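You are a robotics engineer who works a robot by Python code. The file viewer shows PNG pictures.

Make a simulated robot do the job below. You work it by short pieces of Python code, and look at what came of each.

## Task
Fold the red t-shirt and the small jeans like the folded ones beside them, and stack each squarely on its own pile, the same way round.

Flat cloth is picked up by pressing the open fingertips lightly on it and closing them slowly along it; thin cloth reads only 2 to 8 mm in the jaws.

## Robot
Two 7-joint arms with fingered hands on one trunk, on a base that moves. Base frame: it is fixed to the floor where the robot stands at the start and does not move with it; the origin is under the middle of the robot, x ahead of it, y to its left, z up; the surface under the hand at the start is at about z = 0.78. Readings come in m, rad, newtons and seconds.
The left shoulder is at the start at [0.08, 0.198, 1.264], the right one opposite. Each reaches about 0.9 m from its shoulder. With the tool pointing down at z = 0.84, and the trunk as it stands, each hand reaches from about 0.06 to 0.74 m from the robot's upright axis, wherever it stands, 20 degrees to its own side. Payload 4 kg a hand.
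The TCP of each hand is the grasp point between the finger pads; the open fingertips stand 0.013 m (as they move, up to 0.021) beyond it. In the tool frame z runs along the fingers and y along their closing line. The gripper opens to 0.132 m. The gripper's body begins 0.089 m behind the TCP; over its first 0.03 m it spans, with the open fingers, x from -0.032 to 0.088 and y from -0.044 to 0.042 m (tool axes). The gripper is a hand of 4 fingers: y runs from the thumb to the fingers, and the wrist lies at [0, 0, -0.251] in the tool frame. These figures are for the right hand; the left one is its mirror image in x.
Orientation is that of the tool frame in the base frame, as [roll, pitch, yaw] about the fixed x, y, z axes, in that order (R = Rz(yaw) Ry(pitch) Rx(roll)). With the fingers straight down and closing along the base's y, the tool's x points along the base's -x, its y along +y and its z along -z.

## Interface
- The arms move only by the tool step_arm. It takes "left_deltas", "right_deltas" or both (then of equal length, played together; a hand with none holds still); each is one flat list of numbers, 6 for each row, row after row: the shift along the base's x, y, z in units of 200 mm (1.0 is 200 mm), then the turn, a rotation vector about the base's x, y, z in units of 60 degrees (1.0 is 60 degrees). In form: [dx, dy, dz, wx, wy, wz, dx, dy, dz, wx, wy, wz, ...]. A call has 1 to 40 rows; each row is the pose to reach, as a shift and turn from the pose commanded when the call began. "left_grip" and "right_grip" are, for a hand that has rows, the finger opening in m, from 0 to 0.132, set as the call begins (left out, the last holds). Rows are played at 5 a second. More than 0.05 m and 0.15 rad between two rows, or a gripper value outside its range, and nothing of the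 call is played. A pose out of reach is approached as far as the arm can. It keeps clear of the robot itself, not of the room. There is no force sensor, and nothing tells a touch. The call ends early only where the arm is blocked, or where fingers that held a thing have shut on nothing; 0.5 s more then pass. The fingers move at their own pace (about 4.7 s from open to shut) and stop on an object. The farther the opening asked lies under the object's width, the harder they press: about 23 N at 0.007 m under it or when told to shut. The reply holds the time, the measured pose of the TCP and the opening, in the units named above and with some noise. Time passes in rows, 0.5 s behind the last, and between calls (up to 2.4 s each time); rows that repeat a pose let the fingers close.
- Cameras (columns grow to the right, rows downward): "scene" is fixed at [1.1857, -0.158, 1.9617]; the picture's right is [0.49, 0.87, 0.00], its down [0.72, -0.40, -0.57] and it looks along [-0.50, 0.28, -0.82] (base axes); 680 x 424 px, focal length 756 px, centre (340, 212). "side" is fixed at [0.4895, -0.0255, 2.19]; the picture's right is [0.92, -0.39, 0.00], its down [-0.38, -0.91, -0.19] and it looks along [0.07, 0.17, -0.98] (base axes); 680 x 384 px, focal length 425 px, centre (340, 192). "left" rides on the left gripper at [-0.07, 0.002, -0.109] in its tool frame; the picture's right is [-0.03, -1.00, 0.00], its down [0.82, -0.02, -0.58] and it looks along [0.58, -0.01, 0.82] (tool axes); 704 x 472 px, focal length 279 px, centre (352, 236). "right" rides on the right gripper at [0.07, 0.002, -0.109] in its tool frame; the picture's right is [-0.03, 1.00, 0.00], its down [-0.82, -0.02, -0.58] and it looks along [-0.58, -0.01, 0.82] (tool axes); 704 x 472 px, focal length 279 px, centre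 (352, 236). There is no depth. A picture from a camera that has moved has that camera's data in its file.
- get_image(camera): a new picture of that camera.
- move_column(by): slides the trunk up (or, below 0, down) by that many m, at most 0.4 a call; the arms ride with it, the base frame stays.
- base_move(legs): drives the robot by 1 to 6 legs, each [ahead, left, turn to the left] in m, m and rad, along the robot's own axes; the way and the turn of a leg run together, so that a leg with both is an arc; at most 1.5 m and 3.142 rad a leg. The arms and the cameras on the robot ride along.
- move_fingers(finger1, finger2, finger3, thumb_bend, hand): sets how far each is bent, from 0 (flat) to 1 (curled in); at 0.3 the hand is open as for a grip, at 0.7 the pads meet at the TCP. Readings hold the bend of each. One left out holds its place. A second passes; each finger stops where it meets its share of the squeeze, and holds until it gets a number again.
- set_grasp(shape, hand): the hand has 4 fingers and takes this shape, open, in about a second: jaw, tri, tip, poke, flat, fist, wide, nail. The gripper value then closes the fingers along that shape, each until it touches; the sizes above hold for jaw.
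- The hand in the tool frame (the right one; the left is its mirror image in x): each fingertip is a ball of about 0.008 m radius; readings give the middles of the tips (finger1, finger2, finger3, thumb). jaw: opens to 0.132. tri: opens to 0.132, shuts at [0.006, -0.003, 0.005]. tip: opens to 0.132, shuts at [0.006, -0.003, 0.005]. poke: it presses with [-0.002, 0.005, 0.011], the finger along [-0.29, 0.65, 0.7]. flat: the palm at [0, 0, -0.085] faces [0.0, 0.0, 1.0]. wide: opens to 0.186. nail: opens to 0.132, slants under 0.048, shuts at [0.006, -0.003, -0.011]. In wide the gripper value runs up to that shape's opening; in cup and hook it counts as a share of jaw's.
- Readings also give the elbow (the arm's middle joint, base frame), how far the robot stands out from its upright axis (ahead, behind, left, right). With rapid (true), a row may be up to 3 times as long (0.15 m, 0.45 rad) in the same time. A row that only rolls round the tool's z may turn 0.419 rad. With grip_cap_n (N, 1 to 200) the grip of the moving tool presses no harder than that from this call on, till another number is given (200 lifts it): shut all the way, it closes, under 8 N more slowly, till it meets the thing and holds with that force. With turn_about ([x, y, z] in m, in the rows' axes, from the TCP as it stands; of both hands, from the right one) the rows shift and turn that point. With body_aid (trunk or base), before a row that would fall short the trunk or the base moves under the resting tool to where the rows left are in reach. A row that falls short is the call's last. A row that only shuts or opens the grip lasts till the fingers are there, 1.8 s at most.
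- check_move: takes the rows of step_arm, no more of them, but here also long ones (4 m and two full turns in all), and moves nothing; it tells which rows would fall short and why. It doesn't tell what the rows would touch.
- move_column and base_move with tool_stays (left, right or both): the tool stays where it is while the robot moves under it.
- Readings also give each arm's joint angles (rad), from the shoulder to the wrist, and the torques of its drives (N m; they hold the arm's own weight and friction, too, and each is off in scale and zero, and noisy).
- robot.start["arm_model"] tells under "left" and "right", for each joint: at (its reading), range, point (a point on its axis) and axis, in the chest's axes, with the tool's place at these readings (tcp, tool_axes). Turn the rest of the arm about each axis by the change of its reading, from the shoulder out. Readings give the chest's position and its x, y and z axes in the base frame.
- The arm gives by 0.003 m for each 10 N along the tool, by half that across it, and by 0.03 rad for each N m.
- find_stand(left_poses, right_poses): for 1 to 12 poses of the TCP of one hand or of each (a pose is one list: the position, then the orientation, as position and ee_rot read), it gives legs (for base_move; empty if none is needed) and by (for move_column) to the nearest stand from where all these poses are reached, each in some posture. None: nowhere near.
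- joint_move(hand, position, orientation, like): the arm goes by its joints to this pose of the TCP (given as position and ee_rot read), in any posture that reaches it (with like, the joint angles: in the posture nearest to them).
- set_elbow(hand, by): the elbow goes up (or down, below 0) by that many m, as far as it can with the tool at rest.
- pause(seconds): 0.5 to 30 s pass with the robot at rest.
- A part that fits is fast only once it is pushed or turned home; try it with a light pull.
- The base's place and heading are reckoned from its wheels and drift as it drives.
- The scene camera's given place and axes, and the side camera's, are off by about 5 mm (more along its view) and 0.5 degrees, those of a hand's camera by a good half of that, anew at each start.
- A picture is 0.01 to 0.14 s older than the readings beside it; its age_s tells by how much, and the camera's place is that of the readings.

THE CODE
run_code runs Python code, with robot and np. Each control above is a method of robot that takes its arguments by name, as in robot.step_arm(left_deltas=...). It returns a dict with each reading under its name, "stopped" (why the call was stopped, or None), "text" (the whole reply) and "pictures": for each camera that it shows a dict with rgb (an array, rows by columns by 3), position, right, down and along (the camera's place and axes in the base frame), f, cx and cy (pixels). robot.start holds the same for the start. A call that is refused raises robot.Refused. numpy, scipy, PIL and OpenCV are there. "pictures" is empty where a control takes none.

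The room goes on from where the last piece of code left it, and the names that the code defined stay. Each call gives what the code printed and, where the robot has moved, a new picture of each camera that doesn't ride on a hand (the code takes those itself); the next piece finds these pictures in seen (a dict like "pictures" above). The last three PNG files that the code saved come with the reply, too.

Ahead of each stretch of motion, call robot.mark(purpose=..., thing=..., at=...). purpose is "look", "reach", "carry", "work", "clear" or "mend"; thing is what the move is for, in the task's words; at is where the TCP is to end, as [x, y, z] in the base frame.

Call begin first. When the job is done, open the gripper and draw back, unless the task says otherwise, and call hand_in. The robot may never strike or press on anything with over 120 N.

Request:
begin()

```text
The code runs in /workdir/runs/start0.
time: 0.0
left_position: [0.4015, 0.4929, 0.9782]
left_ee_rot: [3.142, 0.0, -3.142]
left_grip_width: 0.1318
left_shape: jaw
left_bend: [0.3, 0.3, 0.3, 0.3]
left_fingertips: [[-0.0178, 0.0746, 0.0057], [0.0177, 0.0738, 0.0046], [0.0181, -0.0744, 0.0059], [-0.0185, -0.0739, 0.0049]]
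left_joint angles: [0.745, -0.147, 1.669, 0.52, 1.222, -2.78, 2.047]
left_joint torques: [0.64, 9.56, 14.5, 5.95, -0.06, 0.05, 0.03]
left_elbow: [0.186, 0.296, 1.125]
right_position: [0.5923, 0.0633, 0.9788]
right_ee_rot: [-3.142, 0.0, 3.142]
right_grip_width: 0.1318
right_shape: jaw
right_bend: [0.3, 0.3, 0.3, 0.3]
right_fingertips: [[0.0173, 0.0741, 0.0053], [-0.0182, 0.0741, 0.0048], [-0.0182, -0.074, 0.0049], [0.0176, -0.0746, 0.0049]]
right_joint angles: [-0.471, 0.66, 0.911, 0.332, 2.204, 2.438, 1.103]
right_joint torques: [-0.76, 23.21, 11.56, 6.42, 0.19, -0.01, 0.24]
right_elbow: [0.321, -0.075, 1.167]
trunk travel left (down, up): [-0.673, 0.167]
robot x, y, heading: [-0.0017, -0.0034, 0.004]
stands out: [0.65, 0.28, 0.58, 0.29]
chest position: [0.0032, 0.002, 1.2635]
chest axes: [[1.0, 0.0, -0.0025], [0.0, 1.0, -0.0016], [0.0025, 0.0016, 1.0]]
at 0 s; pictures: scene, side
```

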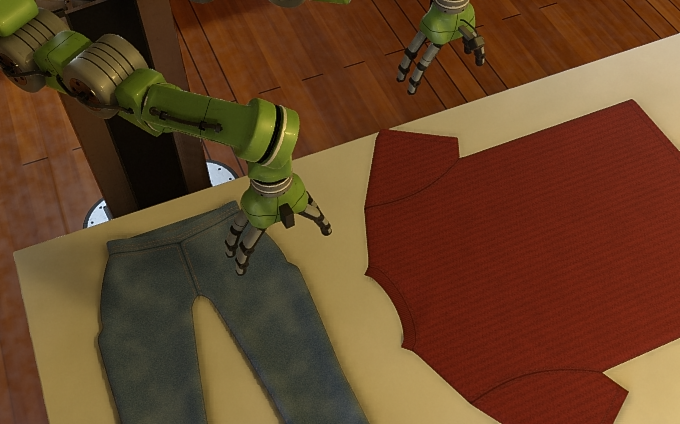

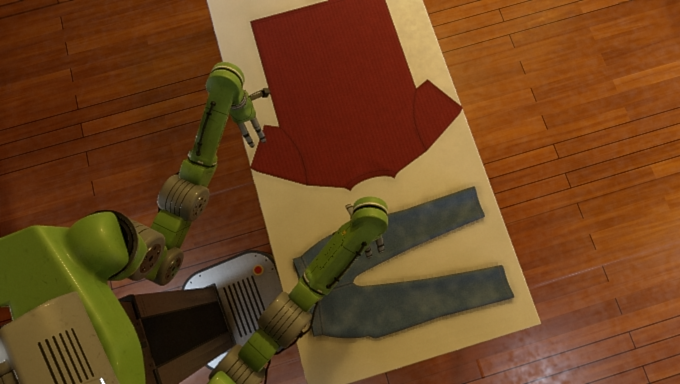

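```python
from PIL import Image
import cv2, json
print(robot.start.keys())
def save(p,name,scale=1):
    im=Image.fromarray(np.asarray(p['rgb']).astype(np.uint8))
    if scale!=1: im=im.resize((int(im.width*scale),int(im.height*scale)),Image.LANCZOS)
    im.save(name)
P={}
for c in ['scene','side','left','right']:
    r=robot.get_image(camera=c)
    P[c]=r['pictures'][c]
    print(c,{k:v for k,v in P[c].items() if k!='rgb'})
save(P['left'],'left.png',1.5);save(P['right'],'right.png',1.5);save(P['side'],'side.png',2)
print(robot.start['arm_model'])
print(robot.start['text'])
```

```text
dict_keys(['stopped', 'text', 'time', 'left_position', 'left_ee_rot', 'left_grip_width', 'left_shape', 'left_bend', 'left_fingertips', 'left_joint angles', 'left_joint torques', 'left_elbow', 'right_position', 'right_ee_rot', 'right_grip_width', 'right_shape', 'right_bend', 'right_fingertips', 'right_joint angles', 'right_joint torques', 'right_elbow', 'trunk travel left (down, up)', 'robot x, y, heading', 'stands out', 'chest position', 'chest axes', 'pictures', 'arm_model'])
scene {'position': array([ 1.1857, -0.158 ,  1.9617]), 'right': array([0.4863, 0.8738, 0.    ]), 'down': array([ 0.7165, -0.3988, -0.5723]), 'along': array([-0.5001,  0.2783, -0.82  ]), 'f': 756.5, 'cx': 340.0, 'cy': 212.0, 'age_s': 0.12}
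side {'position': array([ 0.4895, -0.0255,  2.19  ]), 'right': array([ 0.9229, -0.385 ,  0.    ]), 'down': array([-0.3783, -0.9069, -0.1856]), 'along': array([ 0.0715,  0.1713, -0.9826]), 'f': 424.8, 'cx': 340.0, 'cy': 192.0, 'age_s': 0.117}
left {'position': array([0.4717, 0.4955, 1.0877]), 'right': array([ 0.0243, -0.9997,  0.0012]), 'down': array([-0.8166, -0.0191,  0.5768]), 'along': array([-0.5766, -0.015 , -0.8169]), 'f': 278.8, 'cx': 352.0, 'cy': 236.0, 'age_s': 0.108}
right {'position': array([0.5225, 0.0649, 1.0872]), 'right': array([ 2.600e-02,  9.997e-01, -6.000e-04]), 'down': array([ 0.8154, -0.0209,  0.5785]), 'along': array([ 0.5783, -0.0155, -0.8157]), 'f': 278.8, 'cx': 352.0, 'cy': 236.0, 'age_s': 0.103}
{'left': {'at': [0.74508, -0.14748, 1.66853, 0.52046, 1.22225, -2.78083, 2.0471], 'range': [[-1.8675, 1.8675], [-1.15192, 2.16421], [-0.45379, 1.65806], [0.03491, 2.56563], [-2.86234, 2.86234], [-2.86234, 2.86234], [-3.00197, 3.00197]], 'point': [[0.0765, 0.1954, 0.1007], [0.0768, 0.1956, 0.0006], [0.0591, 0.1791, -0.1655], [0.1836, 0.294, -0.1374], [0.2596, 0.3641, -0.1249], [0.3952, 0.4893, -0.0303], [0.3956, 0.4895, -0.1003]], 'axis': [[-0.0025, -0.0016, 1.0], [0.678, -0.735, 0.0006], [0.678, -0.735, 0.0006], [0.678, -0.735, 0.0006], [-0.6539, -0.6036, -0.4561], [-0.3998, -0.7706, 0.4963], [-0.005, -0.0024, 1.0]], 'slides': [False, False, False, False, False, False, False], 'tcp': [0.3965, 0.4899, -0.2816], 'tool_axes': [[-1.0, 0.0004, -0.005], [0.0003, 1.0, 0.0024], [0.005, 0.0024, -1.0]]}, 'right': {'at': [-0.47037, 0.65991, 0.91054, 0.33091, 2.20383, 2.4384, 1.10322], 'range': [[-1.8675, 1.8675], [-1.15192, 2.16421], [-0.45379, 1.65806], [0.03491, 2.56563], [-2.86234, 2.86234], [-2.86234, 2.86234], [-3.00197, 3.00197]], 'point': [[0.0765, -0.1996, 0.1001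], [0.0768, -0.1995, 0.0], [0.1689, -0.1526, -0.1324], [0.3185, -0.0766, -0.0959], [0.4113, -0.0294, -0.098], [0.586, 0.0595, -0.0301], [0.5864, 0.0597, -0.1001]], 'axis': [[0.0025, 0.0016, -1.0], [0.4533, -0.8914, -0.0002], [0.4533, -0.8914, -0.0002], [0.4533, -0.8914, -0.0002], [0.8423, 0.4282, 0.3273], [0.3927, 0.7745, -0.4959], [0.005, 0.003, -1.0]], 'slides': [False, False, False, False, False, False, False], 'tcp': [0.5873, 0.0602, -0.2815], 'tool_axes': [[-1.0, -0.0001, -0.005], [-0.0001, 1.0, 0.003], [0.005, 0.003, -1.0]]}}
time: 0.0
left_position: [0.4015, 0.4929, 0.9782]
left_ee_rot: [3.142, 0.0, -3.142]
left_grip_width: 0.1318
left_shape: jaw
left_bend: [0.3, 0.3, 0.3, 0.3]
left_fingertips: [[-0.0178, 0.0746, 0.0057], [0.0177, 0.0738, 0.0046], [0.0181, -0.0744, 0.0059], [-0.0185, -0.0739, 0.0049]]
left_joint angles: [0.745, -0.147, 1.669, 0.52, 1.222, -2.78, 2.047]
left_joint torques: [0.64, 9.56, 14.5, 5.95, -0.06, 0.05, 0.03]
left_elbow: [0.186, 0.296, 1.125]
right_position: [0.5923, 0.0633, 0.9788]
right_ee_rot: [-3.142, 0.0, 3.142]
right_grip_width: 0.1318
right_shape: jaw
right_bend: [0.3, 0.3, 0.3, 0.3]
right_fingertips: [[0.0173, 0.0741, 0.0053], [-0.0182, 0.0741, 0.0048], [-0.0182, -0.074, 0.0049], [0.0176, -0.0746, 0.0049]]
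right_joint angles: [-0.471, 0.66, 0.911, 0.332, 2.204, 2.438, 1.103]
right_joint torques: [-0.76, 23.21, 11.56, 6.42, 0.19, -0.01, 0.24]
right_elbow: [0.321, -0.075, 1.167]
trunk travel left (down, up): [-0.673, 0.167]
robot x, y, heading: [-0.0017, -0.0034, 0.004]
stands out: [0.65, 0.28, 0.58, 0.29]
chest position: [0.0032, 0.002, 1.2635]
chest axes: [[1.0, 0.0, -0.0025], [0.0, 1.0, -0.0016], [0.0025, 0.0016, 1.0]]
at 0 s; pictures: left.png, right.png, side.png
```

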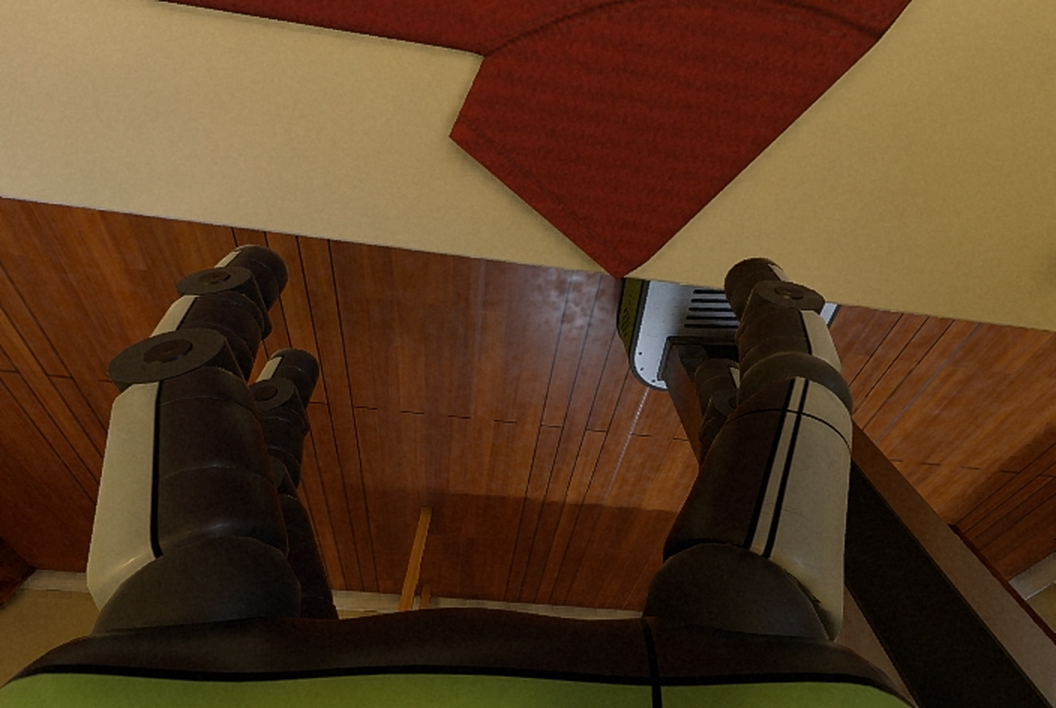

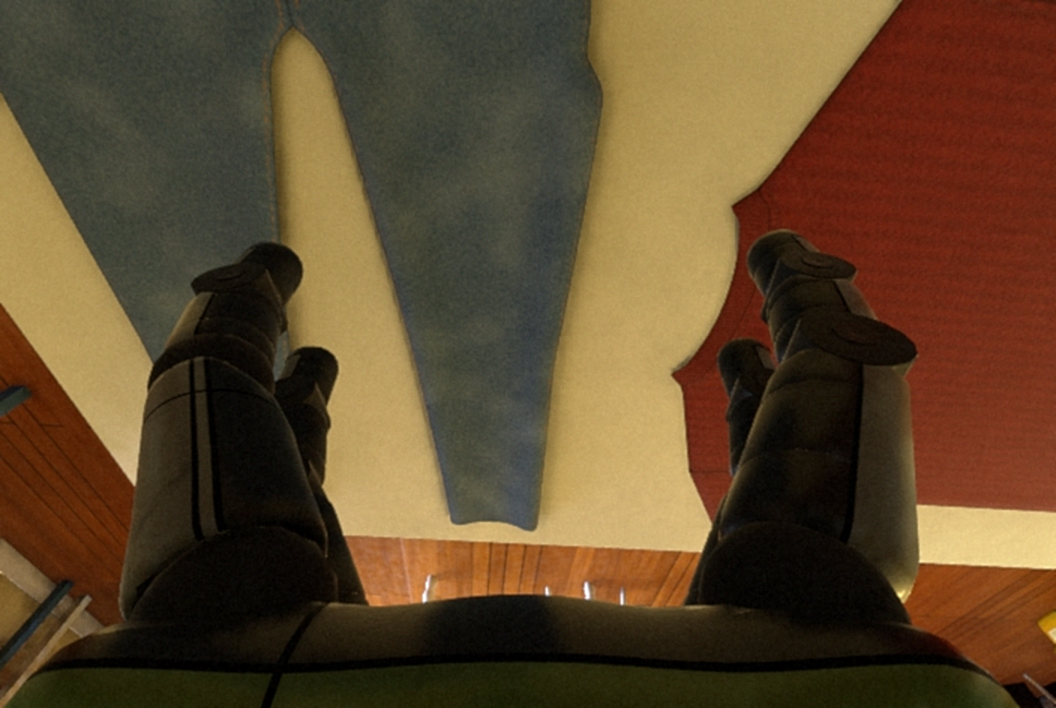

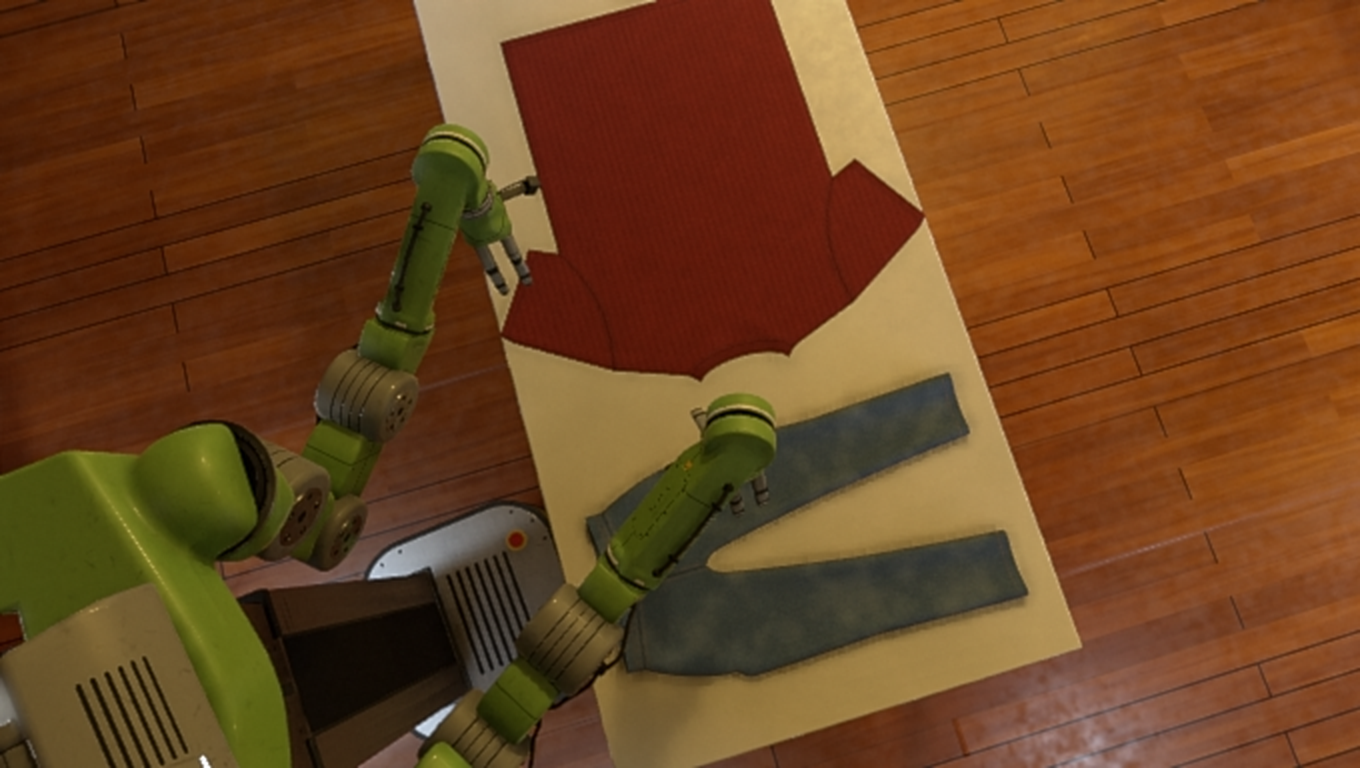

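```python
def proj(p,X):
    X=np.asarray(X,float); d=X-np.asarray(p['position'])
    z=d@np.asarray(p['along'])
    return np.stack([p['cx']+p['f']*(d@np.asarray(p['right']))/z,p['cy']+p['f']*(d@np.asarray(p['down']))/z],-1),z
def ray(p,u,v):
    return np.asarray(p['along'])+np.asarray(p['right'])*(u-p['cx'])/p['f']+np.asarray(p['down'])*(v-p['cy'])/p['f']
def bp(p,u,v,z=0.78):
    d=ray(p,u,v); o=np.asarray(p['position']); return o+d*(z-o[2])/d[2]
def ortho(p,xr=(0.1,1.3),yr=(-0.5,1.3),z=0.78,res=0.0015,grid=0.1,name=None,gain=1.0):
    # picture: up=+x, left=+y
    xs=np.arange(xr[1],xr[0],-res); ys=np.arange(yr[1],yr[0],-res)
    X,Y=np.meshgrid(xs,ys,indexing='ij')
    uv,zz=proj(p,np.stack([X,Y,np.full_like(X,z)],-1))
    uv[zz<0.01]=-100
    im=cv2.remap(np.asarray(p['rgb']).astype(np.uint8),(uv[...,0]-0.5).astype(np.float32),(uv[...,1]-0.5).astype(np.float32),cv2.INTER_CUBIC)
    im=np.clip(im.astype(float)*gain,0,255).astype(np.uint8).copy()
    if grid:
        ov=im.copy()
        for x in np.arange(np.ceil(xr[0]/grid)*grid,xr[1],grid):
            r=int(round((xr[1]-x)/res)); cv2.line(ov,(0,r),(im.shape[1],r),(255,255,255),1)
        for y in np.arange(np.ceil(yr[0]/grid)*grid,yr[1],grid):
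            c=int(round((yr[1]-y)/res)); cv2.line(ov,(c,0),(c,im.shape[0]),(255,255,255),1)
        im=cv2.addWeighted(ov,0.25,im,0.75,0)
        for x in np.arange(np.ceil(xr[0]/grid)*grid,xr[1],grid):
            r=int(round((xr[1]-x)/res)); cv2.putText(im,'%.2f'%x,(2,r-2),0,0.4,(0,255,255),1)
        for y in np.arange(np.ceil(yr[0]/grid)*grid,yr[1],grid):
            c=int(round((yr[1]-y)/res)); cv2.putText(im,'%.2f'%y,(c+2,12),0,0.4,(0,255,255),1)
    if name: Image.fromarray(im).save(name)
    return im
ortho(P['side'],name='o1.png',gain=1.3);ortho(P['scene'],name='o2.png',gain=1.3);
save(P['scene'],'scene.png',2)
```

```text
at 0 s; pictures: o1.png, o2.png, scene.png
```

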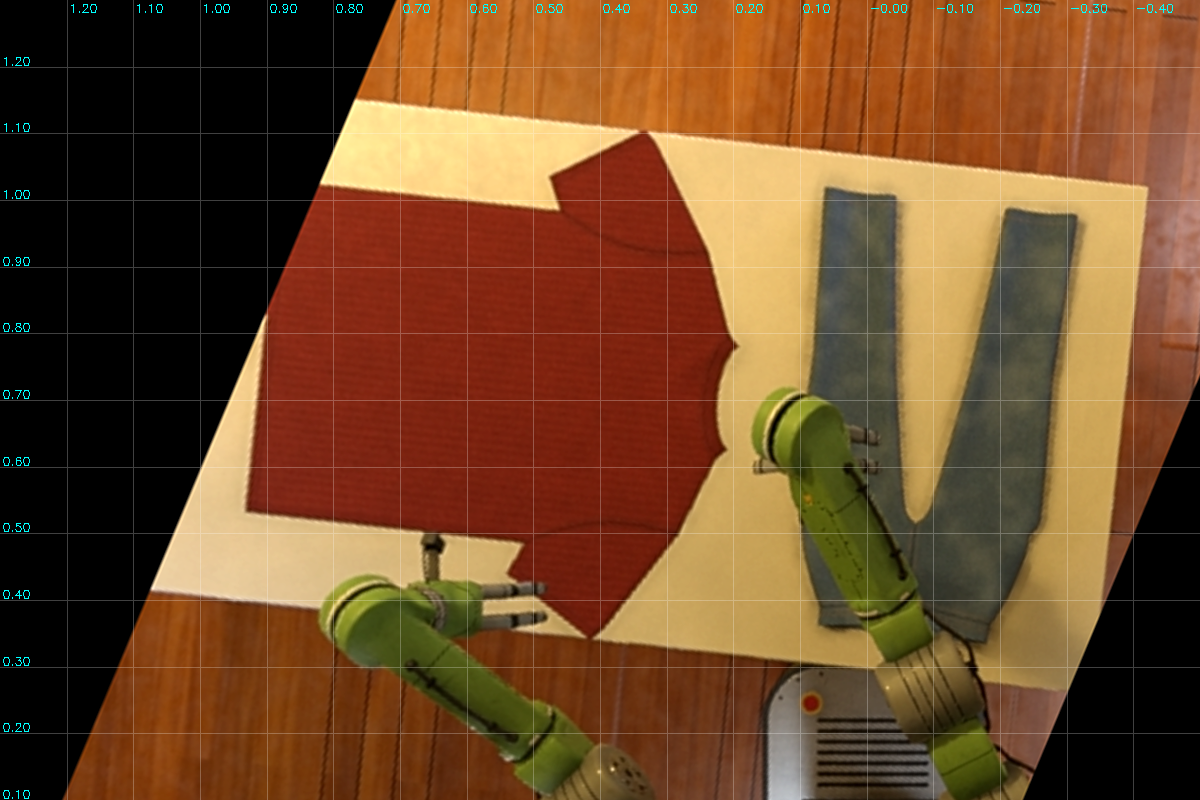

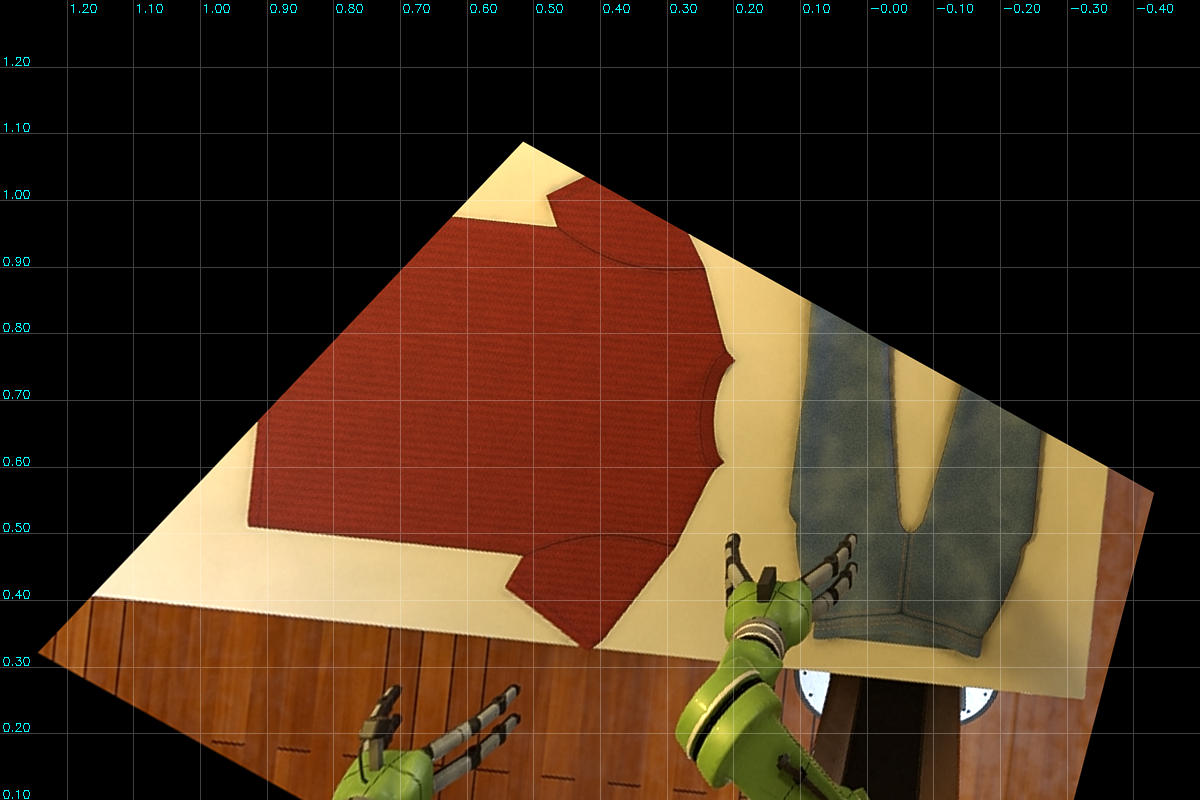

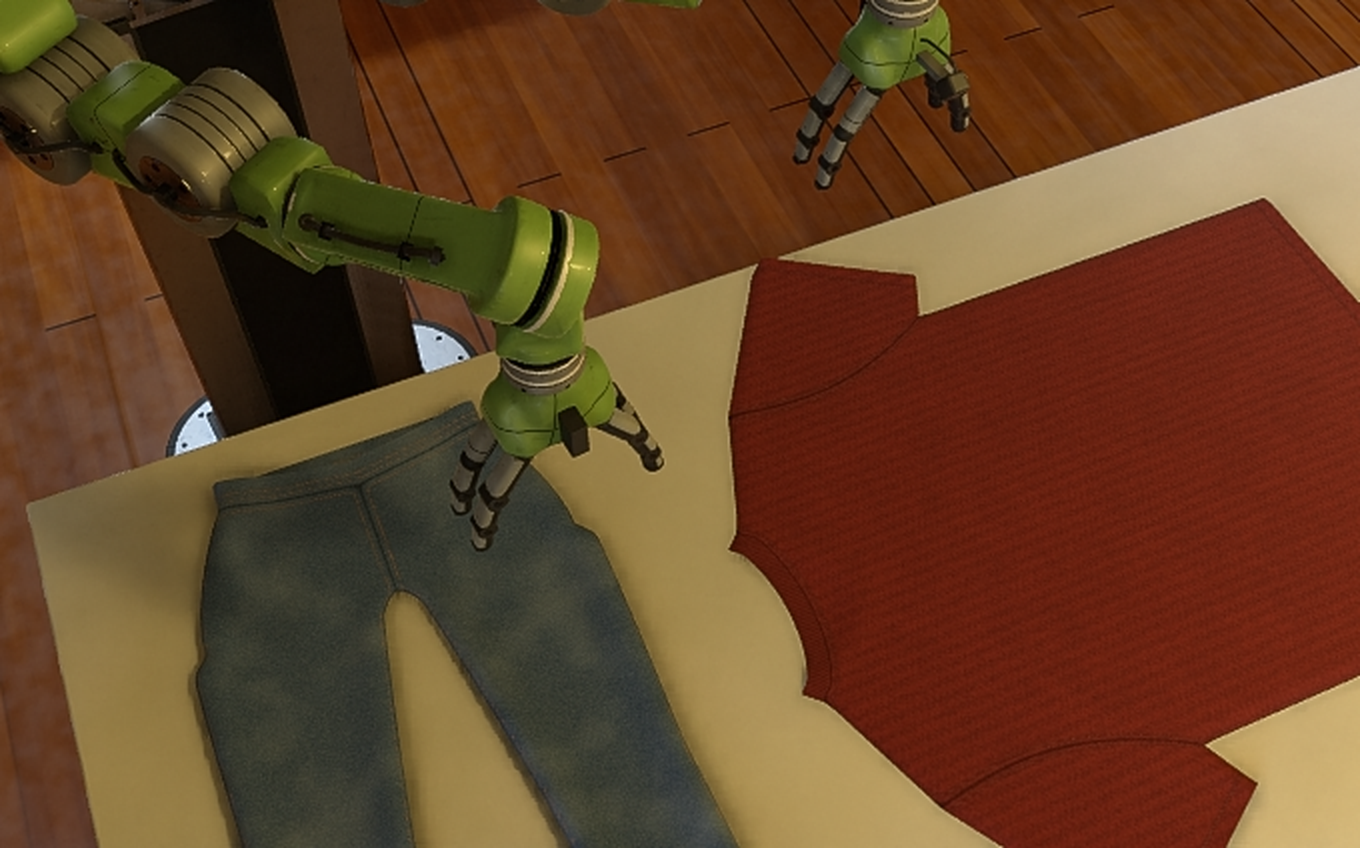

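```python
ortho(P['left'],name='o1.png',gain=1.3);ortho(P['right'],name='o2.png',gain=1.3);
```

```text
at 0 s; pictures: o1.png, o2.png
```

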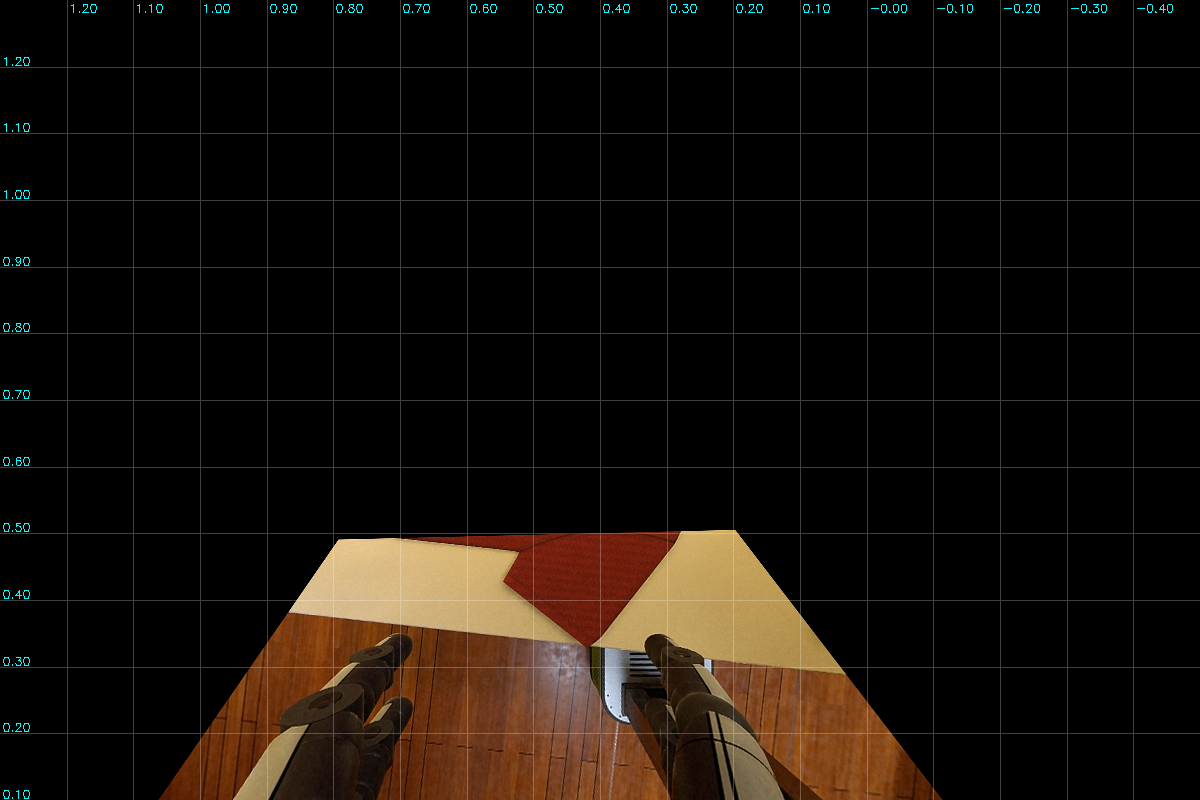

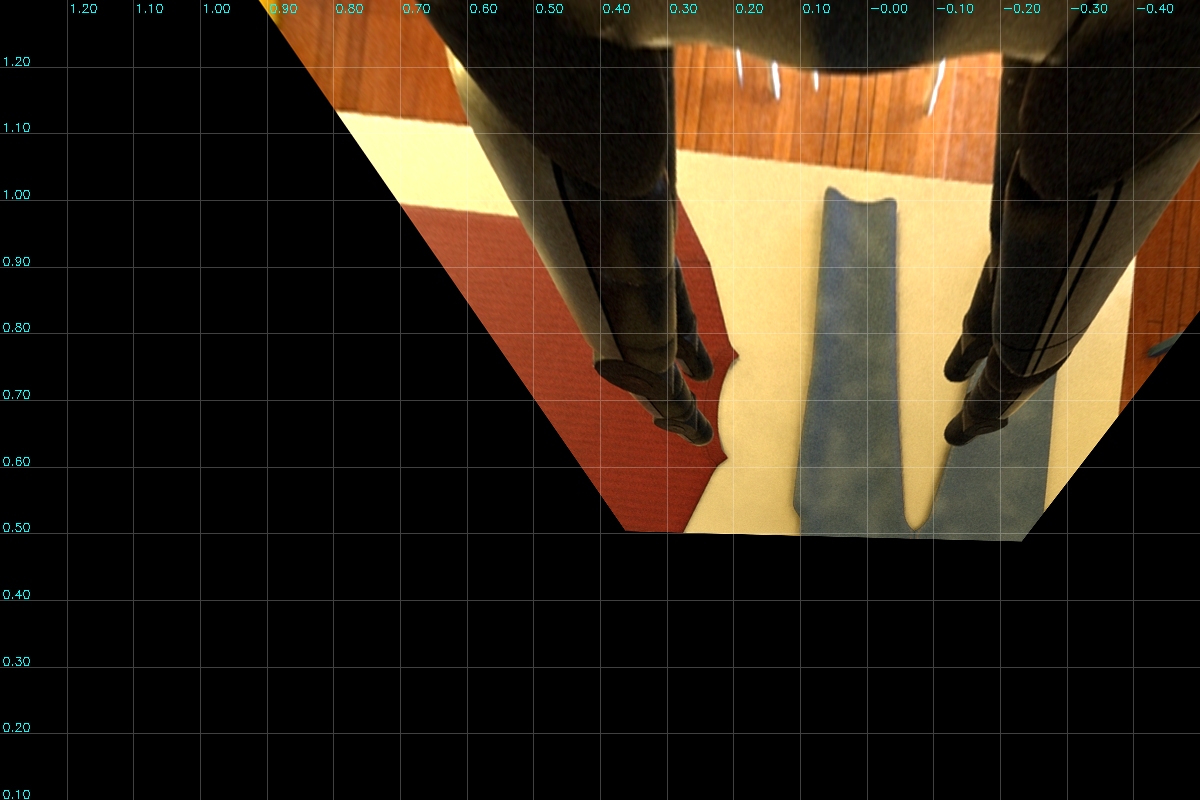

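```python
from scipy.spatial.transform import Rotation as Rot, Slerp
S=dict(robot.start)
CMD={}
def Rof(e): return Rot.from_euler('xyz',e)
def sync(r,hands=('left','right')):
    for h in hands: CMD[h]=(np.array(r[h+'_position'],float),Rof(r[h+'_ee_rot']))
sync(S)
DOWN=Rot.from_matrix(np.diag([-1.,1,-1]))
def Rz(d): return Rot.from_euler('z',d,degrees=True)
def tool(yaw=0,tilt=0,az=0):
    # yaw: turn of the down pose about z (deg); tilt: fingers lean toward azimuth az (deg)
    ax=np.array([np.sin(np.radians(az)),-np.cos(np.radians(az)),0])
    return Rot.from_rotvec(ax*np.radians(tilt))*Rz(yaw)*DOWN
def rows_of(h,poses):
    p0,R0=CMD[h]; out=[]
    for p,R in poses:
        out+=list((np.asarray(p)-p0)/0.2)+list((R*R0.inv()).as_rotvec()/np.radians(60))
    return [float(x) for x in out]
def ease(n):
    t=np.linspace(0,1,n+1)[1:]; return 0.6*(t*t*(3-2*t))+0.4*t
def line(a,b,n=None,v=0.04,w=0.11):
    (p0,R0),(p1,R1)=a,b; p0=np.asarray(p0,float);p1=np.asarray(p1,float)
    rv=(R1*R0.inv()).as_rotvec()
    if n is None: n=int(max(2,np.ceil(1.15*max(np.linalg.norm(p1-p0)/v,np.linalg.norm(rv)/w))))
    return [(p0+(p1-p0)*s,Rot.from_rotvec(rv*s)*R0) for s in ease(n)]
def brief(r):
    for k in ['time','stopped','left_position','left_ee_rot','left_grip_width','left_joint angles','right_position','right_ee_rot','right_grip_width','right_joint angles','robot x, y, heading','chest position']:
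        if k in r: print(k,r[k],end=' | ' if k in('time','left_position','left_ee_rot','right_position','right_ee_rot','robot x, y, heading') else '\n')
def chk(left=None,right=None):
    kw={}
    if left is not None: kw['left_deltas']=rows_of('left',left)
    if right is not None: kw['right_deltas']=rows_of('right',right)
    r=robot.check_move(**kw); print(r['text']); return r
def go(left=None,right=None,quiet=False,**kw):
    global S
    if left is not None and right is not None:
        n=max(len(left),len(right)); left=left+[left[-1]]*(n-len(left)); right=right+[right[-1]]*(n-len(right))
    if left is not None: kw['left_deltas']=rows_of('left',left)
    if right is not None: kw['right_deltas']=rows_of('right',right)
    r=robot.step_arm(**kw); S=r
    for h,ps in (('left',left),('right',right)):
        if ps is not None:
            e=np.linalg.norm(np.array(r[h+'_position'])-ps[-1][0])
            if r['stopped'] or e>0.015: print('!!',h,'err',e,r['stopped']); print(r['text'][:600]); sync(r,(h,))
            else: CMD[h]=(np.array(ps[-1][0],float),ps[-1][1])
    if not quiet: brief(r)
    return r
def pic(c): 
    return robot.get_image(camera=c)['pictures'][c]
print(bp(P['side'],275,265,0.25),bp(P['side'],218,290,0.25),bp(P['side'],235,345,0.25),bp(P['side'],185,285,0.25))
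for pos,yaw,tilt in [((0.48,0.85,1.2),-120,25),((0.45,0.85,1.15),-120,25),((0.5,0.8,1.15),-120,25)]:
    chk(left=line(CMD['left'],(pos,tool(yaw,tilt,60))))
```

```text
[0.23186767 0.11670367 0.25      ] [-0.04179432  0.11194888  0.25      ] [-0.05189719 -0.13673954  0.25      ] [-0.1704153   0.18918503  0.25      ]
left hand would fall short: row 20, 21, 22, 23 (row 20: the arm is stretched; short by 0.009 m and 0.035 rad; no clear posture reaches the last pose from here; it does with the base 0.071 m ahead and 0.071 to the left; it does with the tool turned by [0.454, -0.262, 0.0] rad about the base axes; with body_aid the robot looks for a place from which the rows are in reach)
left fingertips at the last pose, as now bent (base frame): [[0.536, 0.8, 1.189], [0.552, 0.828, 1.204], [0.424, 0.902, 1.204], [0.408, 0.874, 1.189]]
left hand would fall short: row 23 (row 23: the arm is stretched; short by 0.008 m and 0.035 rad; the last pose is in reach with the trunk moved by 0.05 m; with body_aid the robot looks for a place from which the rows are in reach)
left fingertips at the last pose, as now bent (base frame): [[0.506, 0.8, 1.139], [0.522, 0.828, 1.154], [0.394, 0.902, 1.154], [0.378, 0.874, 1.139]]
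every row is in reach
left fingertips at the last pose, as now bent (base frame): [[0.556, 0.75, 1.139], [0.572, 0.778, 1.154], [0.444, 0.852, 1.154], [0.428, 0.824, 1.139]]
at 0 s; pictures: scene, side
```

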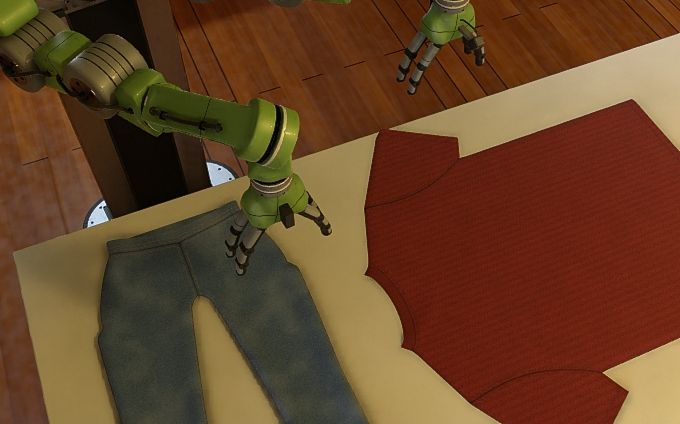

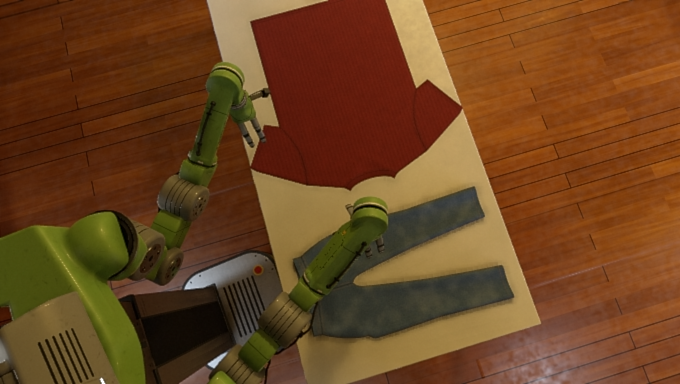

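```python
tgt=((0.52,0.80,1.15),tool(-118,30,62))
chk(left=line(CMD['left'],tgt))
robot.mark(purpose='look',thing='the piles of folded t-shirts and jeans',at=list(tgt[0]))
r=go(left=line(CMD['left'],tgt))
L1=pic('left'); save(L1,'left.png',2)
ortho(L1,xr=(0.3,1.4),yr=(0.6,2.0),name='o1.png',res=0.0012)
```

```text
every row is in reach
left fingertips at the last pose, as now bent (base frame): [[0.578, 0.753, 1.138], [0.593, 0.78, 1.156], [0.462, 0.85, 1.156], [0.447, 0.822, 1.138]]
time 5.6 | stopped None
left_position [0.5189, 0.7988, 1.1501] | left_ee_rot [3.14, -0.524, 1.082] | left_grip_width 0.1318
left_joint angles [0.915, 1.307, 0.267, 0.496, 0.52, -1.88, -0.822]
right_position [0.5925, 0.0634, 0.9785] | right_ee_rot [-3.14, -0.002, 3.142] | right_grip_width 0.1318
right_joint angles [-0.469, 0.656, 0.904, 0.344, 2.196, 2.449, 1.094]
robot x, y, heading [-0.0017, -0.0034, 0.004] | chest position [0.0038, 0.0031, 1.2639]
at 6 s; pictures: scene, side, left.png, o1.png
```

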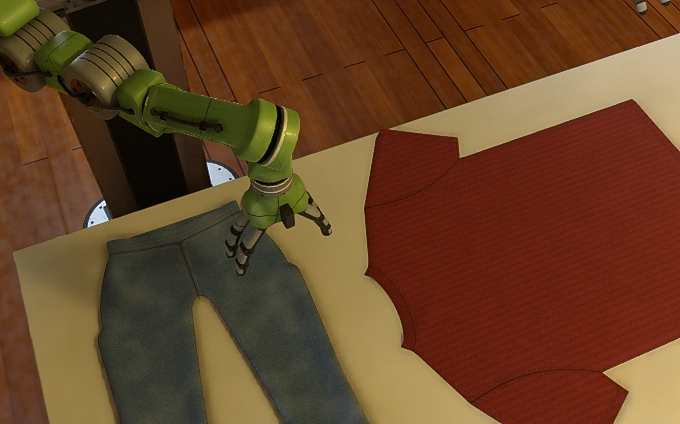

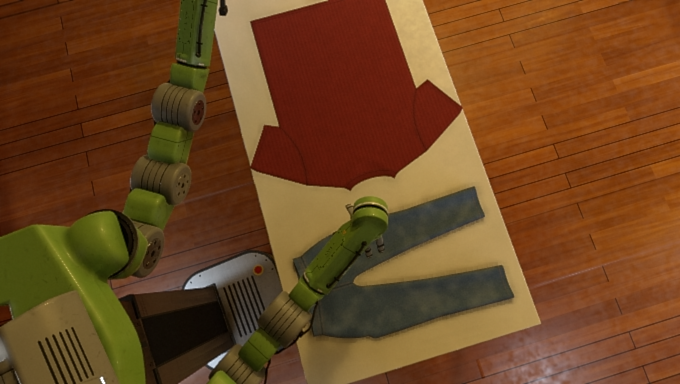

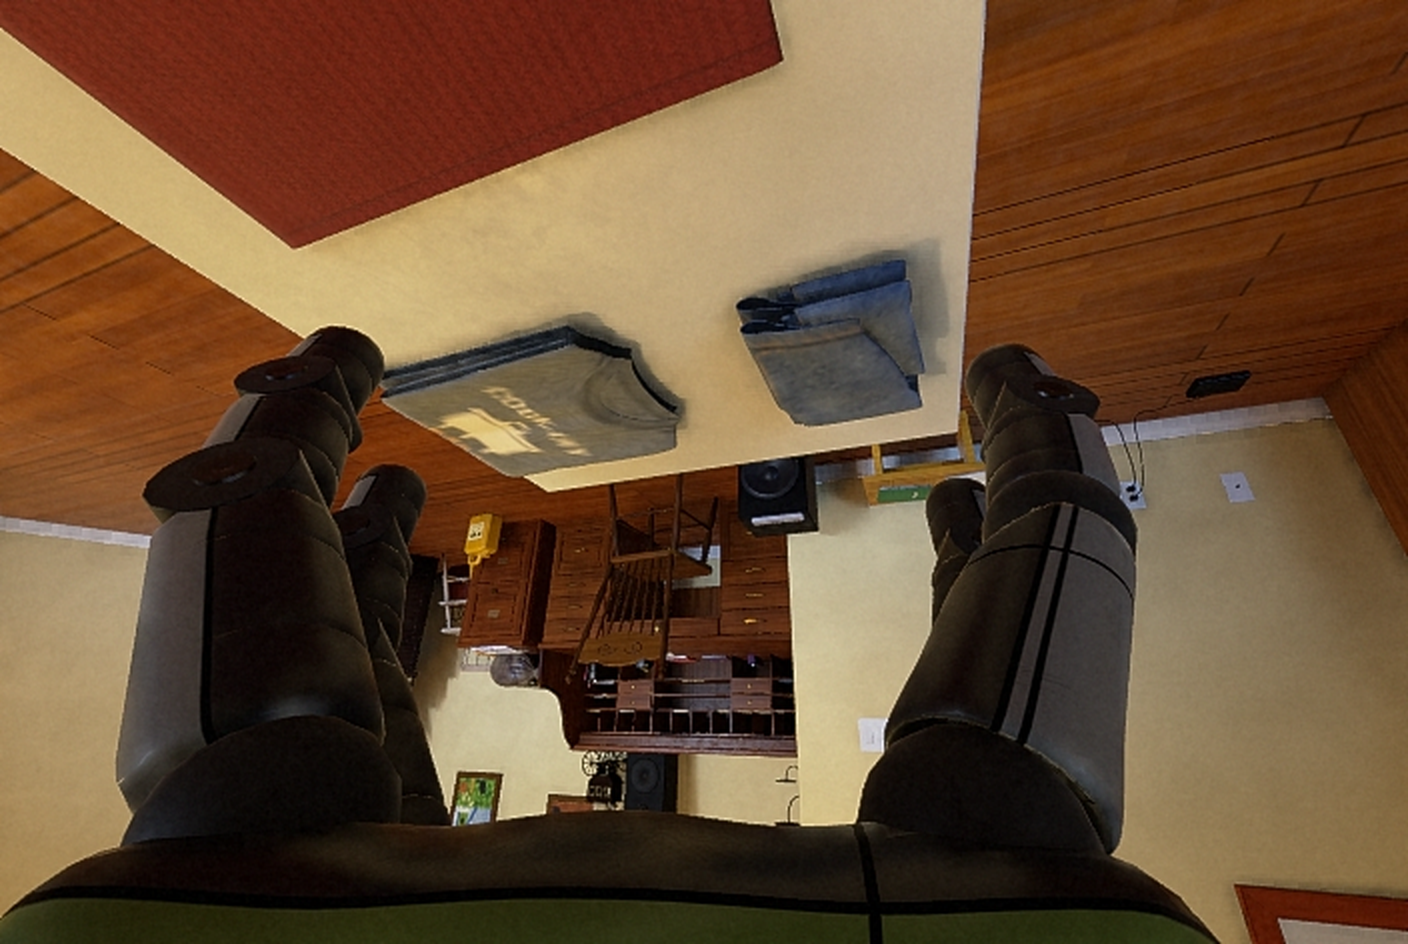

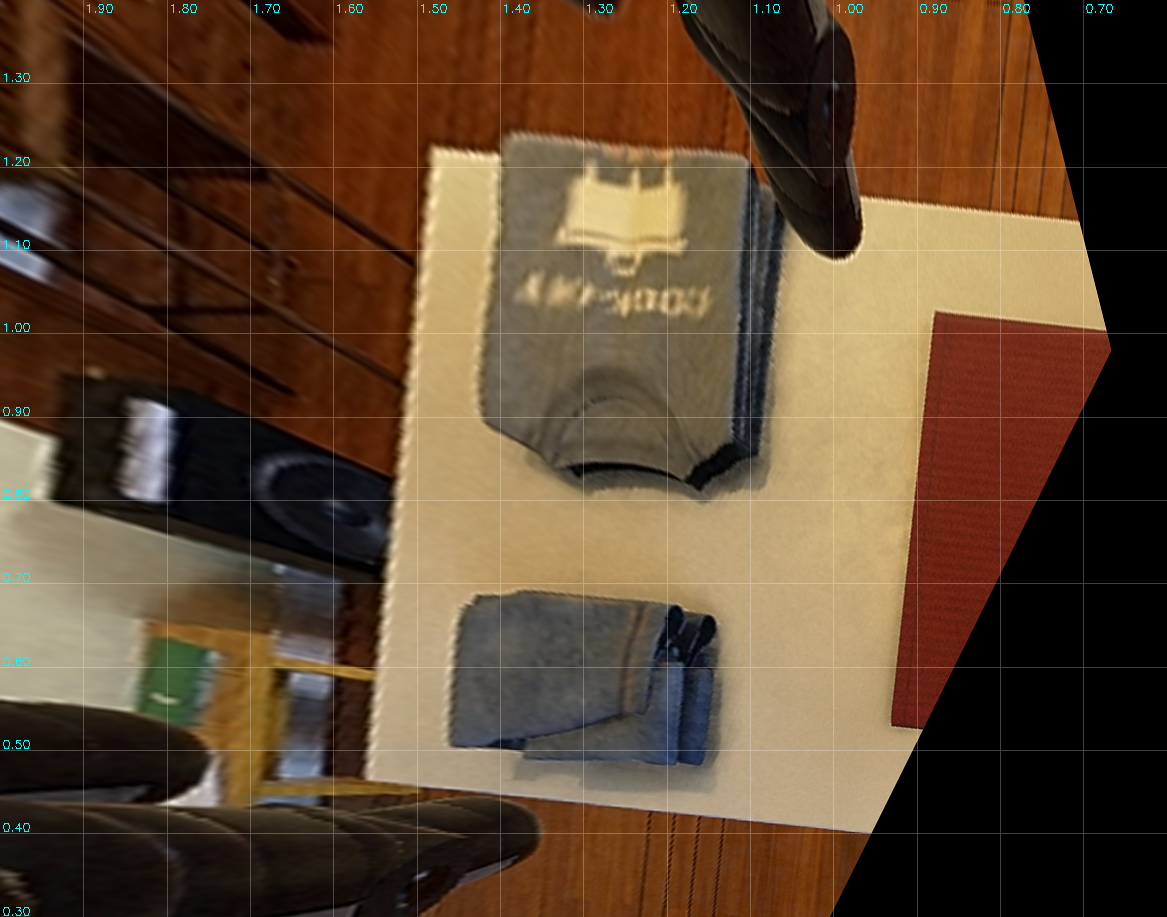

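```python
def picavg(c,n=8):
    ps=[pic(c) for _ in range(n)]
    p=dict(ps[0]); p['rgb']=np.mean([np.asarray(q['rgb']).astype(float) for q in ps],0)
    for k in ('position','right','down','along'): p[k]=np.mean([q[k] for q in ps],0)
    return p
def crop(p,box,s,name,rot=0,gamma=1.0):
    a=np.asarray(p['rgb']).astype(float)
    a=255*(a/255)**gamma
    im=Image.fromarray(a.astype(np.uint8)).crop(box); im=im.resize((int(im.width*s),int(im.height*s)),Image.BICUBIC)
    if rot: im=im.rotate(rot,expand=True)
    im.save(name)
L1=picavg('left',10)
crop(L1,(355,115,485,225),9,'c1.png',180,0.7)
crop(L1,(180,145,355,250),7,'c2.png',180,0.7)
```

```text
at 6 s; pictures: c1.png, c2.png
```

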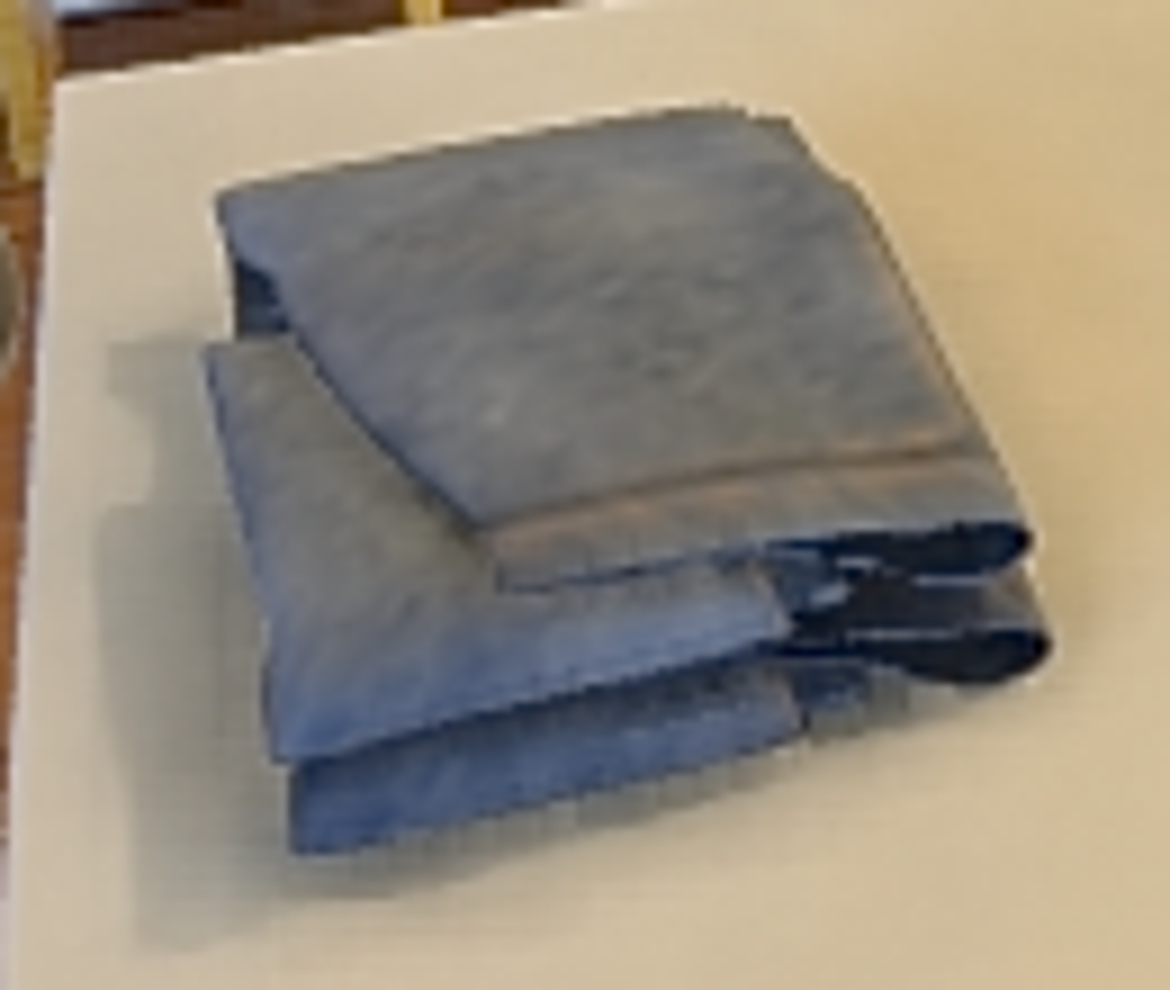

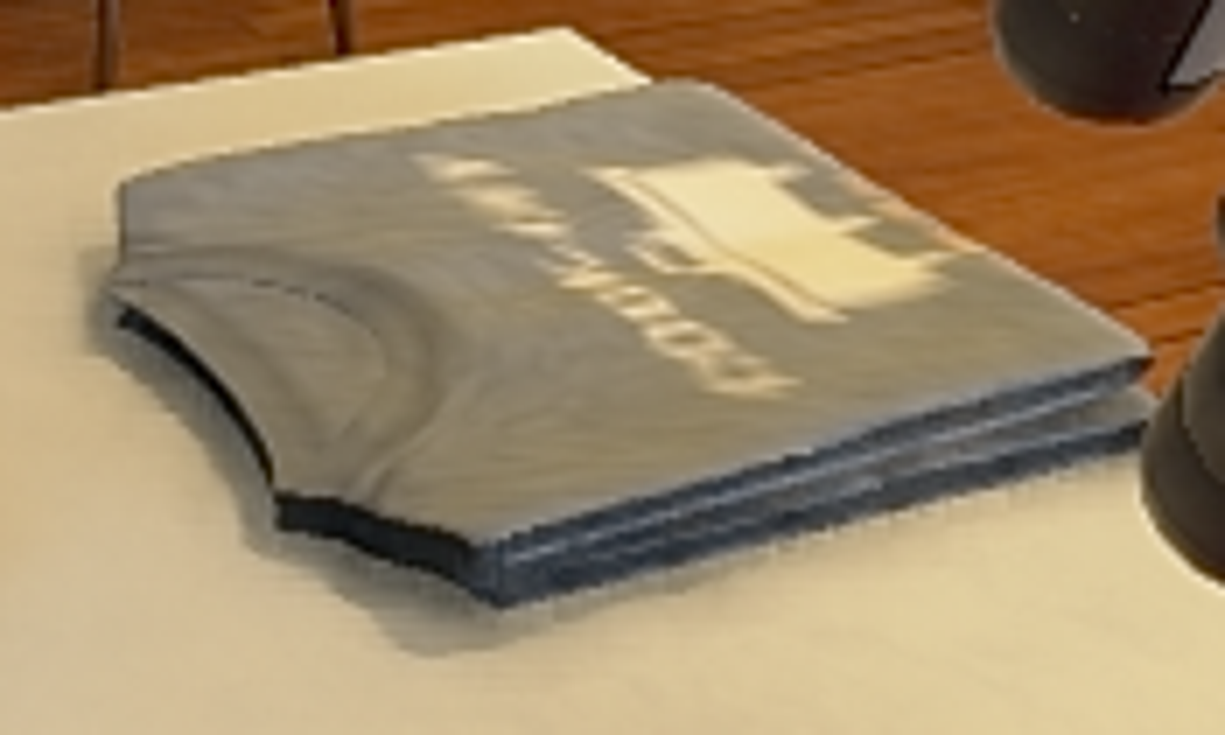

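```python
import time
SD=picavg('side',6); SC=picavg('scene',6); R0=picavg('right',6)
ims=[ortho(p,xr=(-1.2,2.8),yr=(-2.2,3.2),z=0,res=0.005,grid=0.5,gain=1.3) for p in (SD,R0,L1)]
for i,m in enumerate(ims): Image.fromarray(m).save('f%d.png'%i)
```

```text
at 6 s; pictures: f0.png, f1.png, f2.png
```

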